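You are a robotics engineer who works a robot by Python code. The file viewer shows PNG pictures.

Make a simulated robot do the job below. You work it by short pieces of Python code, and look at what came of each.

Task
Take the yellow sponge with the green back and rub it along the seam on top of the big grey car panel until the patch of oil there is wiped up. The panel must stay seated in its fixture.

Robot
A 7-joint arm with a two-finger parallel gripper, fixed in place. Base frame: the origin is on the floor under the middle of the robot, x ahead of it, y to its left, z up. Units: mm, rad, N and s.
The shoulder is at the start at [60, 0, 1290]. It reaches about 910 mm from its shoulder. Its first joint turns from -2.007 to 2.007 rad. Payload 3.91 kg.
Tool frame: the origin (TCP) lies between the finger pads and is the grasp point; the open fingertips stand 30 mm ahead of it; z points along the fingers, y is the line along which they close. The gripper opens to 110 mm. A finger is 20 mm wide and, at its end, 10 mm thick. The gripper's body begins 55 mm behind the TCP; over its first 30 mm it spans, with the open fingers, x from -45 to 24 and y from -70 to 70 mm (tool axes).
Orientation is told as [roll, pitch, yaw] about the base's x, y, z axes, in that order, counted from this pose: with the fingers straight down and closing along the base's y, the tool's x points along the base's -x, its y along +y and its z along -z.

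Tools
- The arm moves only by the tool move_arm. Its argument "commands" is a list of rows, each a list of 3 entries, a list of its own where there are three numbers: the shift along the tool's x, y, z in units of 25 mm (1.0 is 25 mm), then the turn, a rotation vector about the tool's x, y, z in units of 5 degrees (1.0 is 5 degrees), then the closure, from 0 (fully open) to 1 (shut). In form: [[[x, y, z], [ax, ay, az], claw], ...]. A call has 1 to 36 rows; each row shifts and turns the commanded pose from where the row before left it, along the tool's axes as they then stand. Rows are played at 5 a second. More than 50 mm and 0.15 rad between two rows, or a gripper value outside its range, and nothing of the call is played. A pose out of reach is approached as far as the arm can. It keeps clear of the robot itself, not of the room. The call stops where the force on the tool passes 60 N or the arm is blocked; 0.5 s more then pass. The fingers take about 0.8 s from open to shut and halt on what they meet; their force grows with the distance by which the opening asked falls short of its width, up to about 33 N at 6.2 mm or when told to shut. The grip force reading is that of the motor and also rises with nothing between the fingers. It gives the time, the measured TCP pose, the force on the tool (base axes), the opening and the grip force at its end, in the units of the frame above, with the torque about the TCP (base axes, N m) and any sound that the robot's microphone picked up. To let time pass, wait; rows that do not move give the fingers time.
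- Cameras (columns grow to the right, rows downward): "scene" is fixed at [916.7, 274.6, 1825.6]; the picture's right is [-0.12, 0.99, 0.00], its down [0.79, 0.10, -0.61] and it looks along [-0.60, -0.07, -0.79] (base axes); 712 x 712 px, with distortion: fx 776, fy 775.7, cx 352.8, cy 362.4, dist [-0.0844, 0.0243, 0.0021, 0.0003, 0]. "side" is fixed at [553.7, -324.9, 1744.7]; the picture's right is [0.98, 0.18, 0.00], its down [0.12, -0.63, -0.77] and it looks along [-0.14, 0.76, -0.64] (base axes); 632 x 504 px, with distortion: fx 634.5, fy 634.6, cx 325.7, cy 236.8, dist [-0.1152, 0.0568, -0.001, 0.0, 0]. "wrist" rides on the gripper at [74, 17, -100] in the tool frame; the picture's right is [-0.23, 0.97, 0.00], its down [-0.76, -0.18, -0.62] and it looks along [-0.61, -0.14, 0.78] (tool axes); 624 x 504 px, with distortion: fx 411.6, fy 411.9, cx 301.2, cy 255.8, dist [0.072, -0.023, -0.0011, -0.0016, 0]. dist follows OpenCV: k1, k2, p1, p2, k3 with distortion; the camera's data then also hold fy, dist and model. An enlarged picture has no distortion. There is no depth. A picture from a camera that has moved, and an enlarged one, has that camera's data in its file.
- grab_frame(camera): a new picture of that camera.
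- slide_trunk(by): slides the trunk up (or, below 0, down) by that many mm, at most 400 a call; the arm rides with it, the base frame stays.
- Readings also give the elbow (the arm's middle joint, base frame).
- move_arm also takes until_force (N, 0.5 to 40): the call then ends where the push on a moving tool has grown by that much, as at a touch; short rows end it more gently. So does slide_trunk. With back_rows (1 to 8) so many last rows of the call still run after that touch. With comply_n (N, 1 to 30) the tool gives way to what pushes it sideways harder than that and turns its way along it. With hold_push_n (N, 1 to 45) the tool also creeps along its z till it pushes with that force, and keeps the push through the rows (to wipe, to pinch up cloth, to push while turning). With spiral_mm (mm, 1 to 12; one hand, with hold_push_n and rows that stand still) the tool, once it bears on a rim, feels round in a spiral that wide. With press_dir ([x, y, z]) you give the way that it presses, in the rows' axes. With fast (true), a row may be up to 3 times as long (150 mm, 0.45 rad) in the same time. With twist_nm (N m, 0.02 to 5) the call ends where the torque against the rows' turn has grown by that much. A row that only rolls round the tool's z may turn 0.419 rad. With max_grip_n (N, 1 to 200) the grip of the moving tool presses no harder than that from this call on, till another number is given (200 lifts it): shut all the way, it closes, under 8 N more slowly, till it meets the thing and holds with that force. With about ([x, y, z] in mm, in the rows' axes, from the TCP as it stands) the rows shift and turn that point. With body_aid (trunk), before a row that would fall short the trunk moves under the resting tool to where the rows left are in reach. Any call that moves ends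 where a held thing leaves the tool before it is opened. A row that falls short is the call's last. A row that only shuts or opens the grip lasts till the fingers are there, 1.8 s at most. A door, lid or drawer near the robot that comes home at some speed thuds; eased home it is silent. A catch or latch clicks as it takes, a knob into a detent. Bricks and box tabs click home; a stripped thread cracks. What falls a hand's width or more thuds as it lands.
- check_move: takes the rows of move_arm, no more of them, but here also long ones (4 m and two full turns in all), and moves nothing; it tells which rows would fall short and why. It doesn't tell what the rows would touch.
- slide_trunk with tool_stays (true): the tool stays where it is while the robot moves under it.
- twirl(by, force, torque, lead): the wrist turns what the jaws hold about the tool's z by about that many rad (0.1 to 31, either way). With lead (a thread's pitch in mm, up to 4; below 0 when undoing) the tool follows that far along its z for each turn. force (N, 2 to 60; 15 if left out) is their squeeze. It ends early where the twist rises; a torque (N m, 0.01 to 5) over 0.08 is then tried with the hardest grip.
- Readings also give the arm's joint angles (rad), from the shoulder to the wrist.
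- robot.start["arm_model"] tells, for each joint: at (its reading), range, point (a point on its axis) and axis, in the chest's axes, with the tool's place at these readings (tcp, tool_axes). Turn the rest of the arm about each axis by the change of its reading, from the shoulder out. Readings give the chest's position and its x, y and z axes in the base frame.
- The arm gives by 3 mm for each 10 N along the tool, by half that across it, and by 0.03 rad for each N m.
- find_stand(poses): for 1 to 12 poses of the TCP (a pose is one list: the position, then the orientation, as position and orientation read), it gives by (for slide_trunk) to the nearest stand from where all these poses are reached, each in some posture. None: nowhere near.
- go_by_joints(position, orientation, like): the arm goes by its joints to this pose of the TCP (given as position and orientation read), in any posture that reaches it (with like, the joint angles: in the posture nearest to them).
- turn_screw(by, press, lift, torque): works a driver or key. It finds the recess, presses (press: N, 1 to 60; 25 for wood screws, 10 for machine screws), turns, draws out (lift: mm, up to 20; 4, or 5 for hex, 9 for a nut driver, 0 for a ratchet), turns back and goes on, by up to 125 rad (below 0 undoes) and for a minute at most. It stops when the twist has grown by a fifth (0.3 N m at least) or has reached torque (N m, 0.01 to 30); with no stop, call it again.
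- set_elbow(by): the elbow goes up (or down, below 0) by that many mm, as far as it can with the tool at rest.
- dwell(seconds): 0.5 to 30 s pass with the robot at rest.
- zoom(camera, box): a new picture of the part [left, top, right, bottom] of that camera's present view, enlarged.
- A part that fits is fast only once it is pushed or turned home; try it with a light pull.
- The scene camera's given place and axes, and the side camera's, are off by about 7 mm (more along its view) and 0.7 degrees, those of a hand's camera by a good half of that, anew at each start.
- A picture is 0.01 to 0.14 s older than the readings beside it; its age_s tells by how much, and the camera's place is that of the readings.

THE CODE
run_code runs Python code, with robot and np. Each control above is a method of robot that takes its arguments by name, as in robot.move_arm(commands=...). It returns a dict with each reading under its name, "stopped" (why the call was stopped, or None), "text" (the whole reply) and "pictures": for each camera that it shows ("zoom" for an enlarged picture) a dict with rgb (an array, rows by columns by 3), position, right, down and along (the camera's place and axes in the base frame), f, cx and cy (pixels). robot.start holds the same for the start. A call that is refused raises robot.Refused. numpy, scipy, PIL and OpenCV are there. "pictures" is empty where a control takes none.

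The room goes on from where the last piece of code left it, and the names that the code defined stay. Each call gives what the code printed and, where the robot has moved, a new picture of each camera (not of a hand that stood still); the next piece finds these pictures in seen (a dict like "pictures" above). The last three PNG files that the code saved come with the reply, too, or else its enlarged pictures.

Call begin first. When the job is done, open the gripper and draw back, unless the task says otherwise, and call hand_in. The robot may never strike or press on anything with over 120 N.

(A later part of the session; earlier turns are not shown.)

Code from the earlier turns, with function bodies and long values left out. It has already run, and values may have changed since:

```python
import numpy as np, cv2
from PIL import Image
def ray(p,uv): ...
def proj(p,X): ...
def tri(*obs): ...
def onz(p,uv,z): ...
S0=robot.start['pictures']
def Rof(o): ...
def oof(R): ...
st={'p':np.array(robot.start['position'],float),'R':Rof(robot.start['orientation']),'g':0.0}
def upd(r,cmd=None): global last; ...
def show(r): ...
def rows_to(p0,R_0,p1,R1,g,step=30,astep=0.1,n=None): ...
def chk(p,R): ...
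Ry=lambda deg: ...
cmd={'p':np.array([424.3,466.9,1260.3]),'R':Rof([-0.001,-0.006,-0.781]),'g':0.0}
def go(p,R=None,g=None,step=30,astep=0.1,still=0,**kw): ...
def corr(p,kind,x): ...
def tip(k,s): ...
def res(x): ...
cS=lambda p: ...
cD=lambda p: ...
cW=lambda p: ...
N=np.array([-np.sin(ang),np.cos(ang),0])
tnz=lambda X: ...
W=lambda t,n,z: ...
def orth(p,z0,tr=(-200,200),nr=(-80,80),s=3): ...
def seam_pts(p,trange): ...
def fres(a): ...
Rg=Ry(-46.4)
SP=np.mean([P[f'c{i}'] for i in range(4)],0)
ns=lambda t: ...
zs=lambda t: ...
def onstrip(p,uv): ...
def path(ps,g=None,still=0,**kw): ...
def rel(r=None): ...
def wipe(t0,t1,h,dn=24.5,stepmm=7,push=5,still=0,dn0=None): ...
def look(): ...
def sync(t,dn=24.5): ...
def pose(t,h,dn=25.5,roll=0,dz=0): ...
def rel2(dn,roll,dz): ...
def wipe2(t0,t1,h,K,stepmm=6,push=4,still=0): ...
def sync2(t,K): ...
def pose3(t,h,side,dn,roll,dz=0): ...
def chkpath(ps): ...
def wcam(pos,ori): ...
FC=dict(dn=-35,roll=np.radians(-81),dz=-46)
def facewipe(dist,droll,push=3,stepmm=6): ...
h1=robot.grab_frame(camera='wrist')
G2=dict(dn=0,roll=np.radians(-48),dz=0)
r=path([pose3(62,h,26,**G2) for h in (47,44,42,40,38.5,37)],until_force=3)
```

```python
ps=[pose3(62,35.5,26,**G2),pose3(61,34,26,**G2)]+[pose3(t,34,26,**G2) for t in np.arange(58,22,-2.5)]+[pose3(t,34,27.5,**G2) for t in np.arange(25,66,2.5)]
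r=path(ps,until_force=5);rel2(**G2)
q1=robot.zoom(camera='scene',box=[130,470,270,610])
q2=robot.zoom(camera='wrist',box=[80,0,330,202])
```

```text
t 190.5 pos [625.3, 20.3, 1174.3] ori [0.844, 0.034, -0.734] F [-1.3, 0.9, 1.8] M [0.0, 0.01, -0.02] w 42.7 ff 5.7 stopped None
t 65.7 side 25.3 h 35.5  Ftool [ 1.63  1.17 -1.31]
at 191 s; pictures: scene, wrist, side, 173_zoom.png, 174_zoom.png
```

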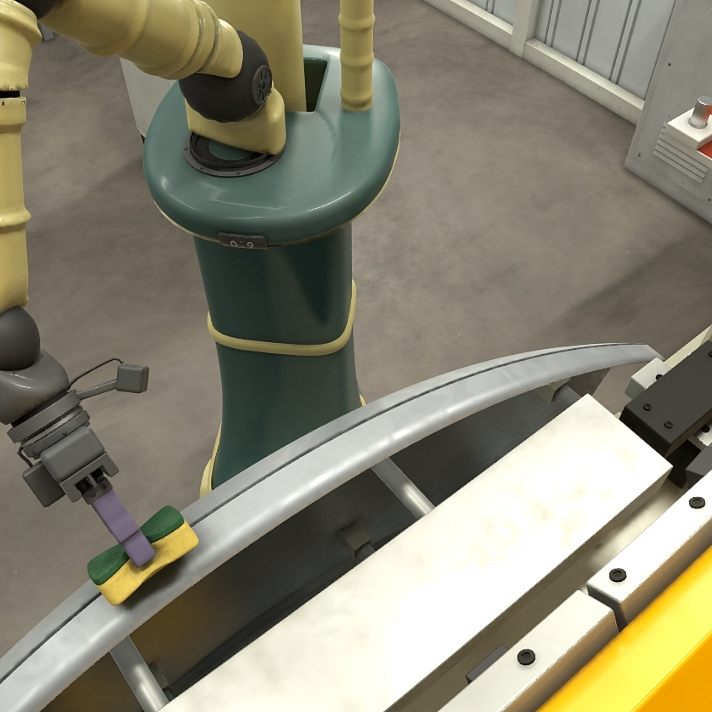

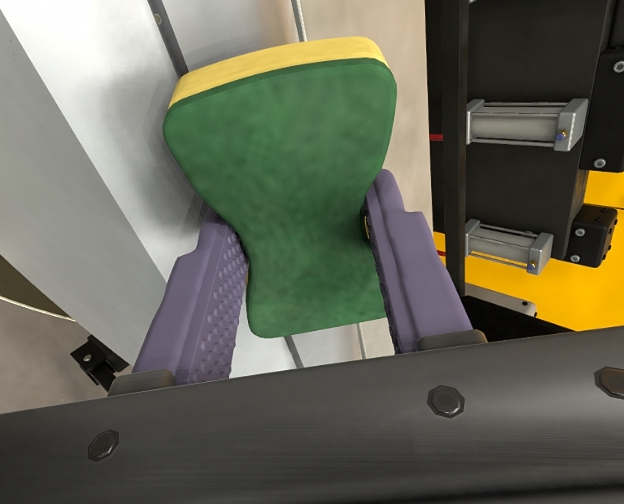

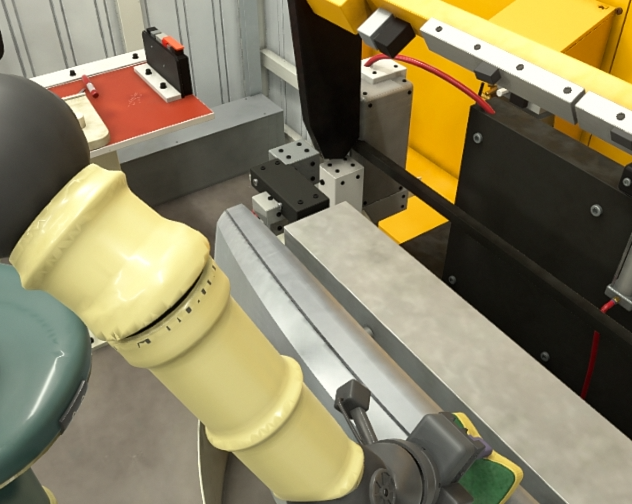

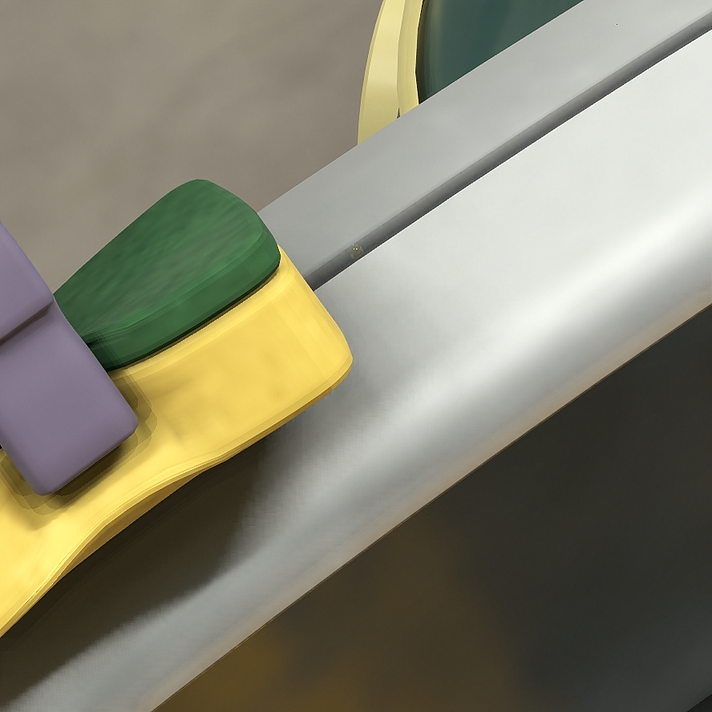

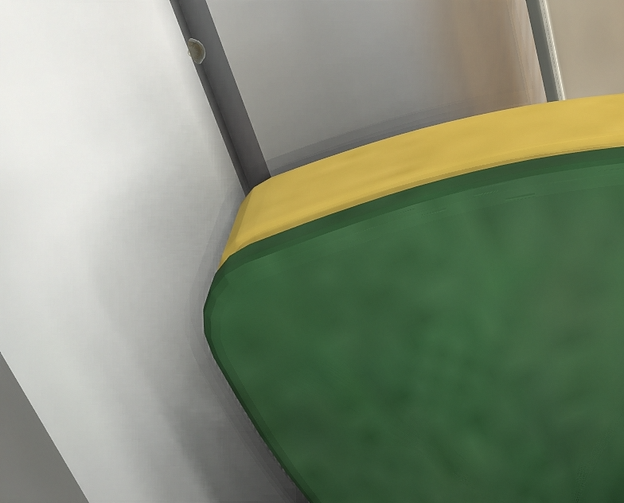

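```python
FL=dict(dn=25,roll=0,dz=0)
r=path([pose3(65,55,26,**G2),pose(100,75,5,np.radians(-25)),pose(150,65,**FL),pose(160,50,**FL)]);rel2(**FL)
r=path([pose(160,h,**FL) for h in (47,44,42,40,38,36)],until_force=3);t,s,h=rel2(**FL)
cmd['p']=st['p'].copy();cmd['R']=st['R'].copy()
r=wipe2(t,20,h,FL,stepmm=6,push=5);h=sync2(20,FL)
r=wipe2(20,-115,h,FL,stepmm=6,push=5);h=sync2(-115,FL)
r=path([pose(-115,55,**FL),pose(-130,85,**FL),pose(-230,95,60)]);print(r['joint angles'])
L=look()
```

```text
t 193.0 pos [721.3, -19.2, 1178.0] ori [0.005, 0.068, -0.681] F [0.0, -0.4, -1.2] M [0.02, 0.02, -0.01] w 42.7 ff 5.9 stopped None
t 162.1 side -2.4 h 51.4  Ftool [-0.34 -0.31  1.18]
t 194.8 pos [719.4, -16.6, 1166.6] ori [0.004, 0.066, -0.679] F [0.6, -0.2, 1.5] M [-0.05, 0.03, 0.01] w 42.5 ff 6.9 stopped stopped in row 6: the force on the tool changed by as much as was asked; the commanded pose now lies on the row's line, as far along as the tool got
t 159.8 side -1.6 h 39.8  Ftool [-0.49  0.22 -1.54]
t 200.0 pos [615.2, 76.7, 1169.7] ori [0.0, 0.012, -0.755] F [2.9, -1.1, 4.0] M [-0.03, -0.04, 0.02] w 42.6 ff 6.9 stopped None
t 20.9 side 0.3 h 36.8  Ftool [-2.8   1.18 -4.05]
t 205.0 pos [518.7, 171.7, 1168.8] ori [0.005, -0.031, -0.829] F [1.5, -1.7, 5.1] M [-0.05, -0.02, 0.02] w 42.6 ff 7.0 stopped None
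t -114.3 side -1.5 h 37.2  Ftool [-2.45 -0.05 -5.02]
t 206.4 pos [468.7, 287.9, 1219.9] ori [0.001, -0.076, -0.893] F [-0.2, -0.1, 0.4] M [0.01, 0.02, 0.0] w 42.6 ff 5.7 stopped None
[-1.042, 0.628, -0.579, 1.723, 0.326, 0.888, 1.241]
at 206 s; pictures: scene, wrist, side, 181_zoom.png, 182_zoom.png, 183_zoom.png
```

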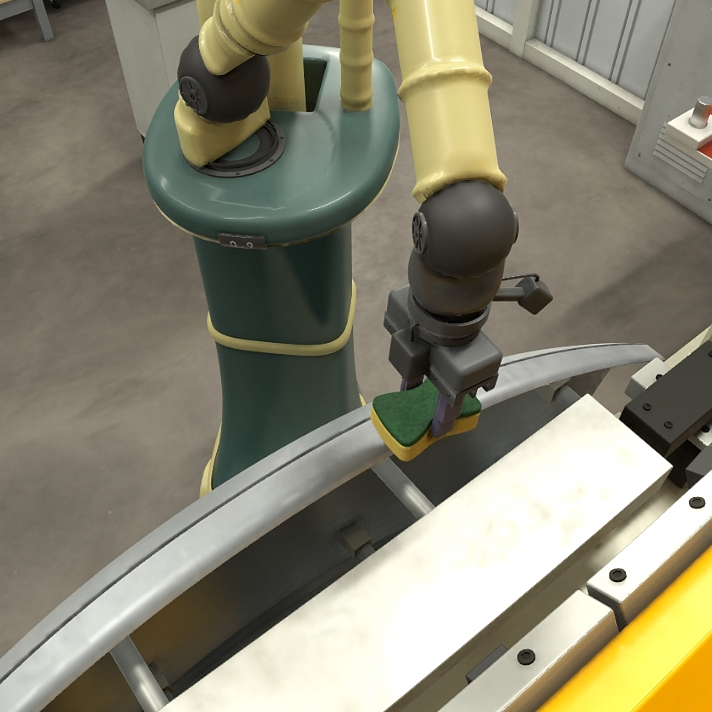

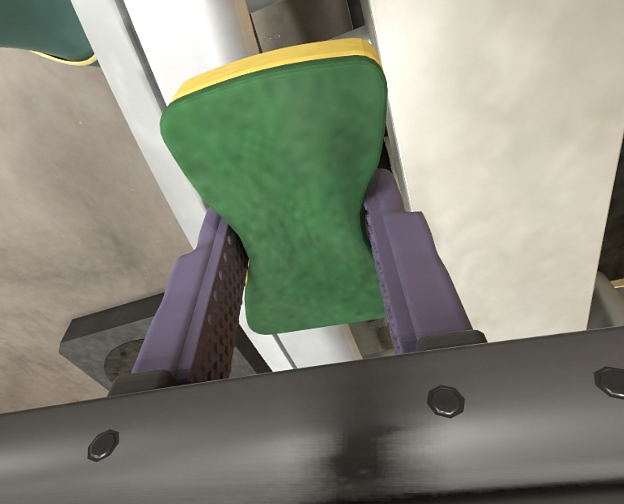

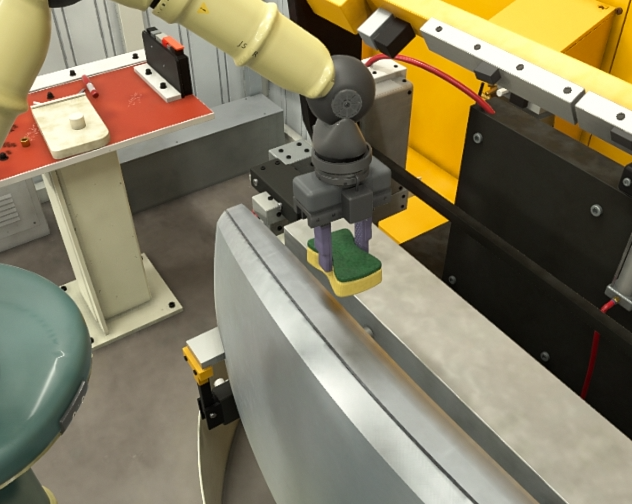

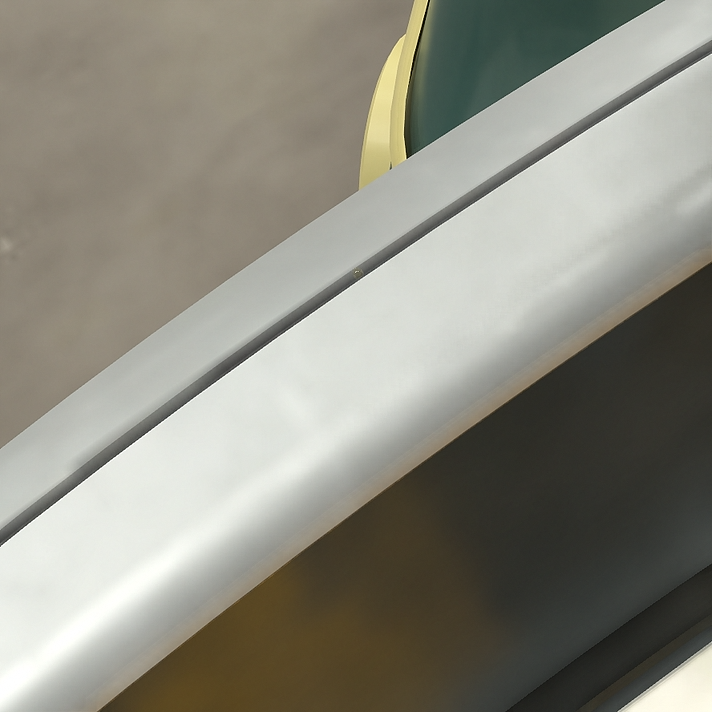

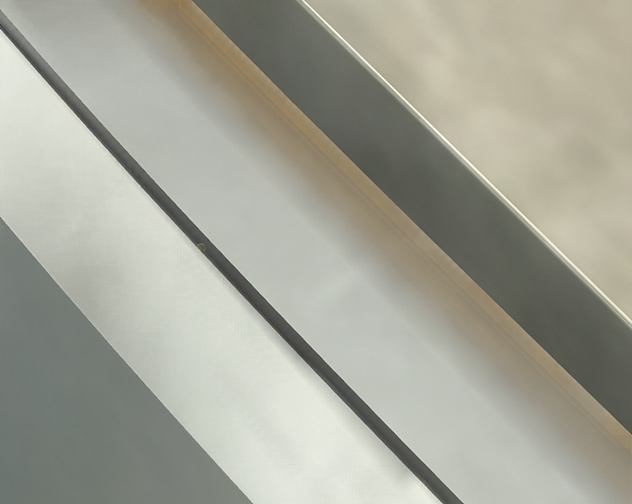

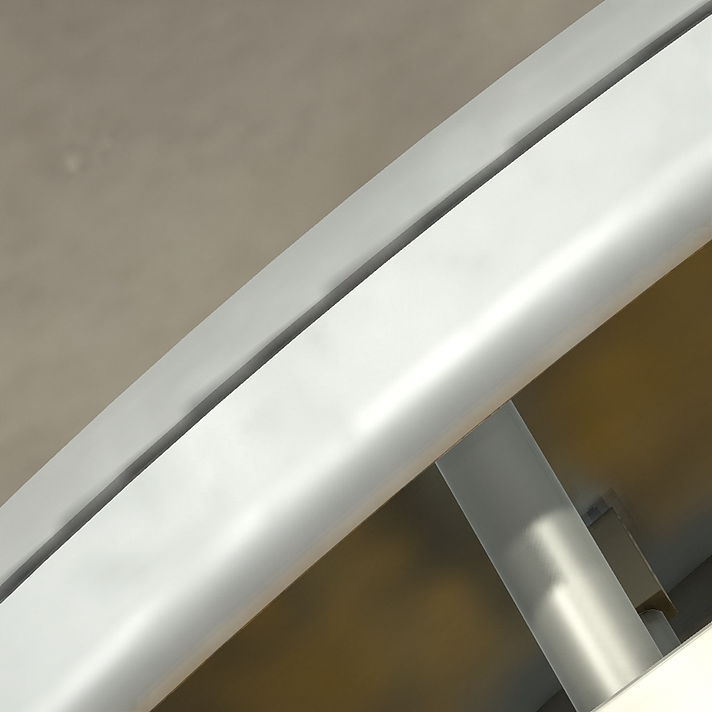

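```python
PB=SP-7*N
r=path([([PB[0],PB[1],1205],Rg),([PB[0],PB[1],1165],Rg),([PB[0],PB[1],1132],Rg)],still=1)
r=path([([PB[0],PB[1],z],Rg) for z in (1128,1124,1121,1119,1117.5,1116)],until_force=2)
r=robot.dwell(seconds=0.6);upd(r);show(r);print(r.get('mean force'))
q2=robot.zoom(camera='side',box=[345,205,455,305])
```

```text
t 208.2 pos [533.4, 409.4, 1130.1] ori [0.003, 0.006, -0.817] F [-0.2, -0.9, -0.1] M [0.02, -0.03, 0.02] w 42.6 ff 6.0 stopped None
t 209.6 pos [534.2, 411.9, 1120.8] ori [0.003, 0.005, -0.817] F [-0.3, 0.0, 1.4] M [0.03, 0.0, 0.0] w 42.6 ff 6.6 stopped stopped in row 5: the force on the tool changed by as much as was asked; the commanded pose now lies on the row's line, as far along as the tool got
t 210.2 pos [534.3, 411.9, 1120.8] ori [0.003, 0.005, -0.817] F [0.0, -0.4, 1.1] M [0.02, -0.03, -0.03] w 42.6 ff 6.4 stopped None
[0.01, -0.17, 0.81]
at 210 s; pictures: scene, wrist, side, 188_zoom.png
```

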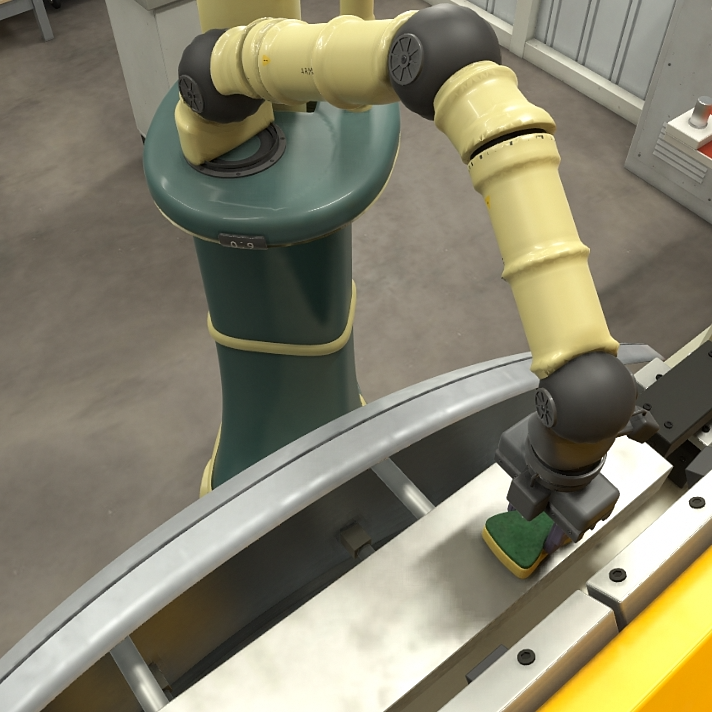

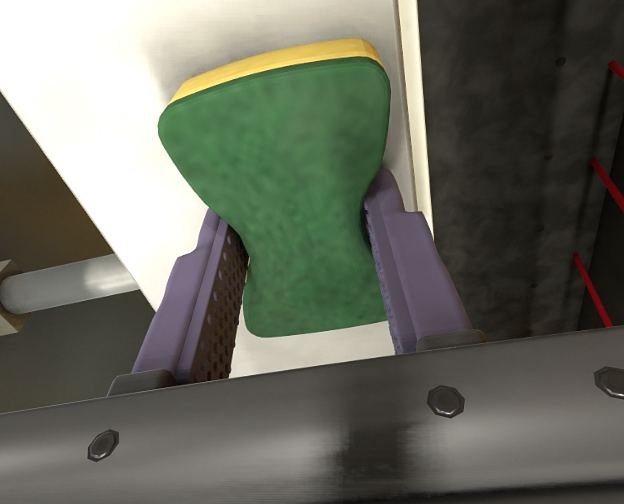

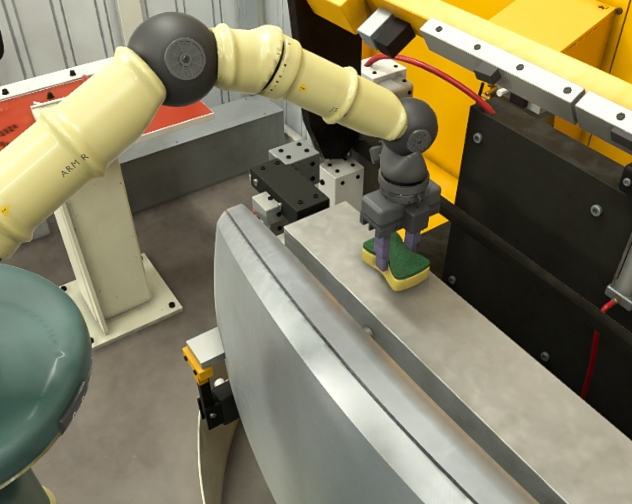

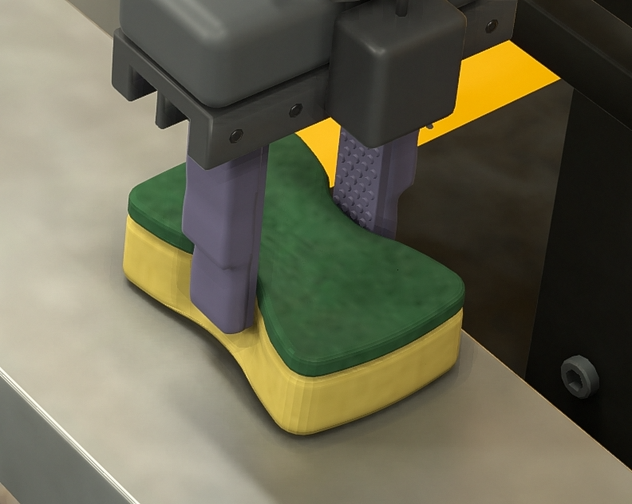

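```python
r=robot.move_arm(commands=[[[0,0,0],[0,0,0],g] for g in (0.54,0.46,0.38,0.28,0.14)]);upd(r);show(r);cmd['g']=0.14
p0=cmd['p'].copy()
r=path([(p0+[0,0,25],Rg),(p0+[0,0,60],Rg),(p0+[-12,-12,105],Rg)])
r=path([([500,300,1260],Rg),([535,170,1260],Ry(-45))],g=0.0,still=2)
q1=robot.zoom(camera='wrist',box=[190,60,450,370])
q2=robot.zoom(camera='scene',box=[460,450,620,610])
```

```text
t 212.8 pos [533.0, 411.6, 1119.9] ori [0.001, 0.005, -0.817] F [0.9, 0.1, 0.5] M [-0.02, -0.02, 0.0] w 94.9 ff 0.0 stopped None
t 214.1 pos [522.0, 396.5, 1226.8] ori [-0.002, -0.004, -0.807] F [-0.4, 0.0, -0.2] M [0.0, -0.03, 0.0] w 94.9 ff 0.0 stopped None
t 216.0 pos [537.3, 165.8, 1260.7] ori [-0.001, -0.003, -0.783] F [0.0, 0.6, 0.1] M [-0.02, 0.02, 0.03] w 109.8 ff 0.0 stopped None
at 216 s; pictures: scene, wrist, side, 193_zoom.png, 194_zoom.png
```

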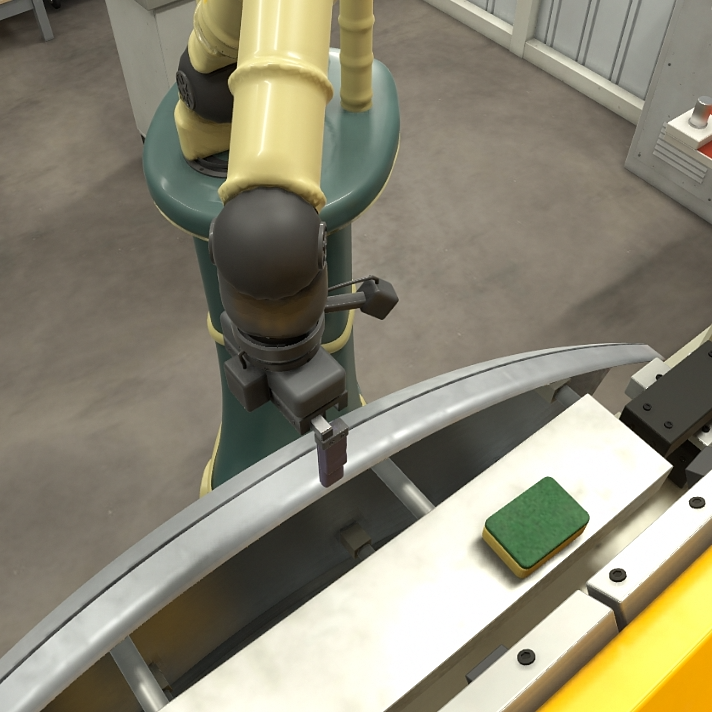

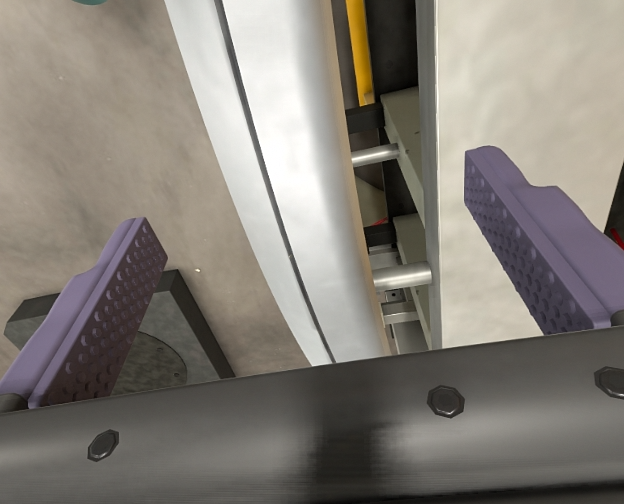

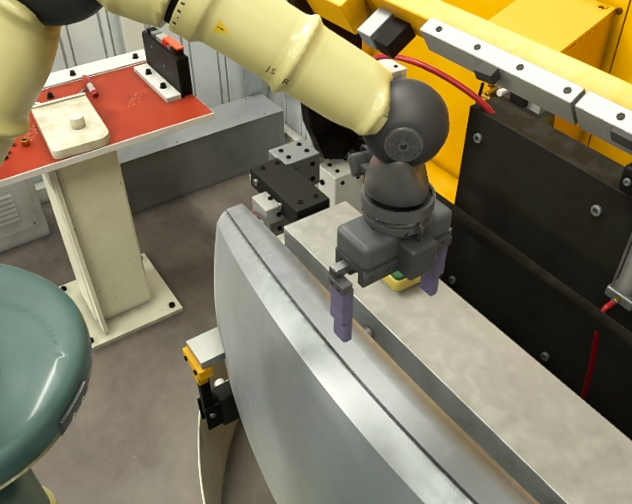

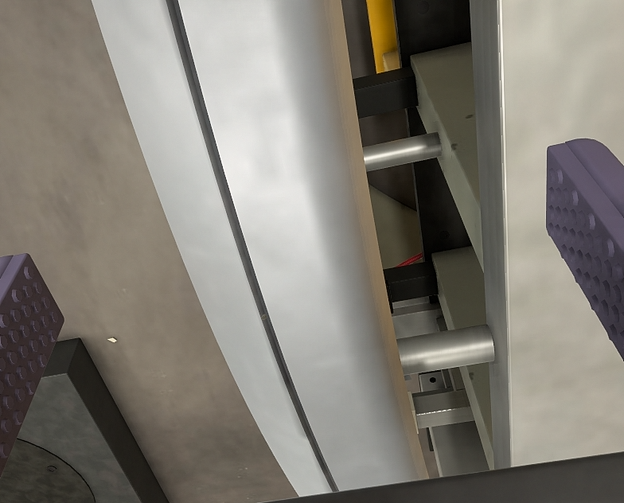

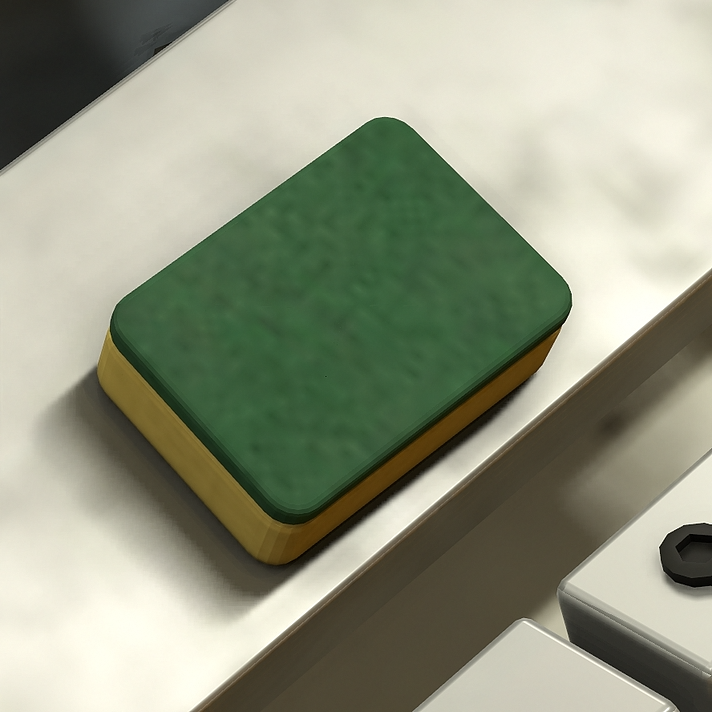

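```python
r=path([([510,185,1350],Ry(-25)),([501,191,1404],Ry(0))],still=2)
r=robot.dwell(seconds=3)
outs=[]
for cam in ('scene','side'):
    a=S0[cam]['rgb'];b=robot.grab_frame(camera=cam)['pictures'][cam]['rgb']
    d=np.clip(np.abs(cv2.GaussianBlur(a,(3,3),0).astype(float)-cv2.GaussianBlur(b,(3,3),0))*4,0,255).astype(np.uint8)
    outs.append(np.pad(d,((0,712-d.shape[0]),(0,0),(0,0))))
Image.fromarray(np.hstack(outs)).save('diff.png')
```

```text
t 218.0 pos [501.5, 190.8, 1405.8] ori [-0.001, -0.003, 0.002] F [0.2, -0.3, -0.4] M [-0.02, 0.01, 0.03] w 109.8 ff 0.1 stopped None
at 221 s; pictures: scene, wrist, side, diff.png
```

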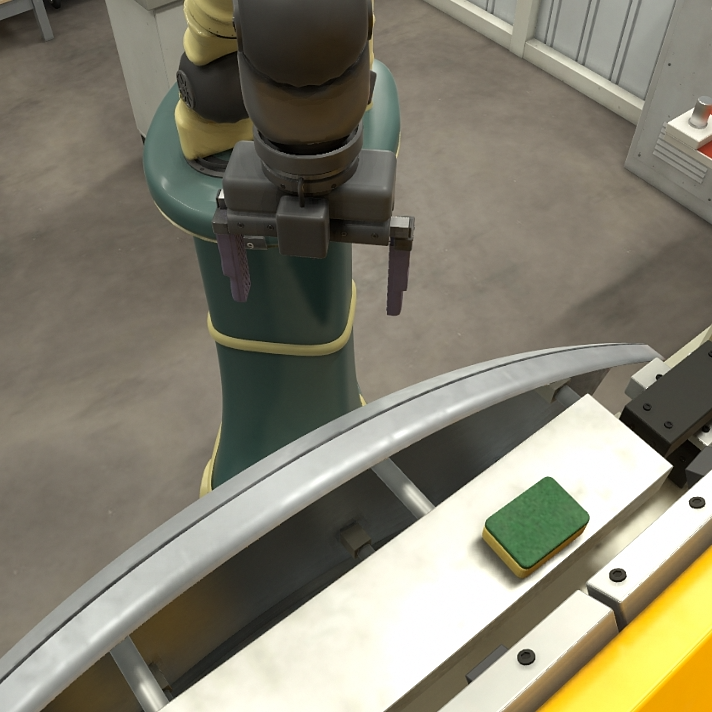

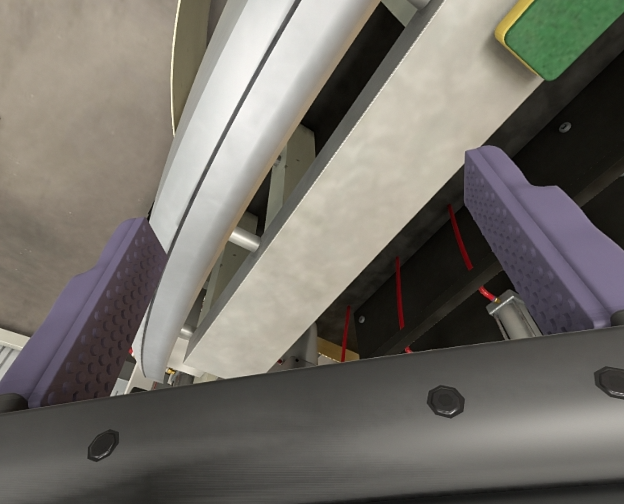

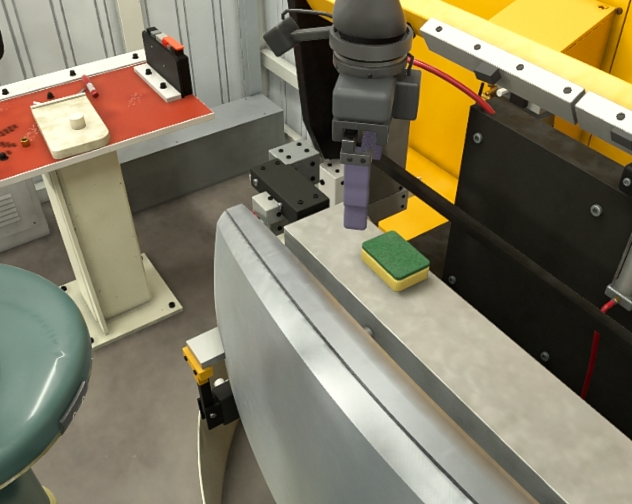

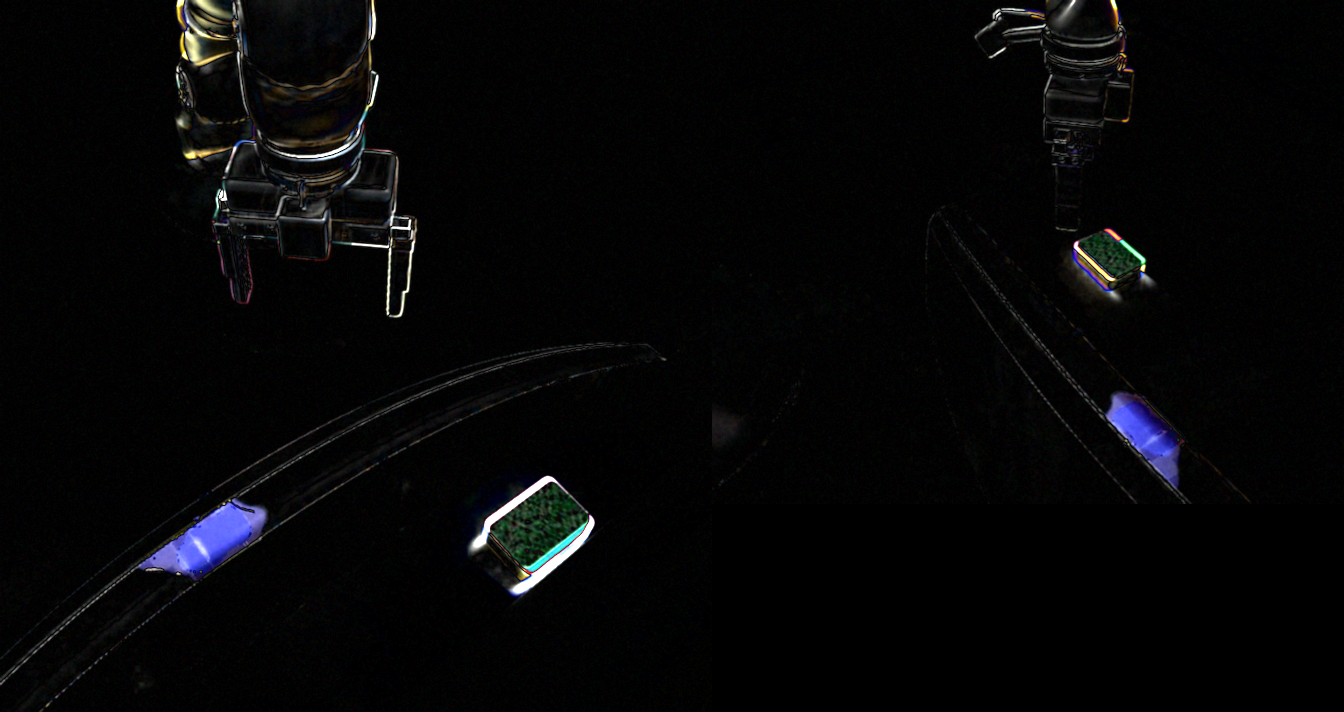

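Request:
hand_in()

```text
Handed in.
```

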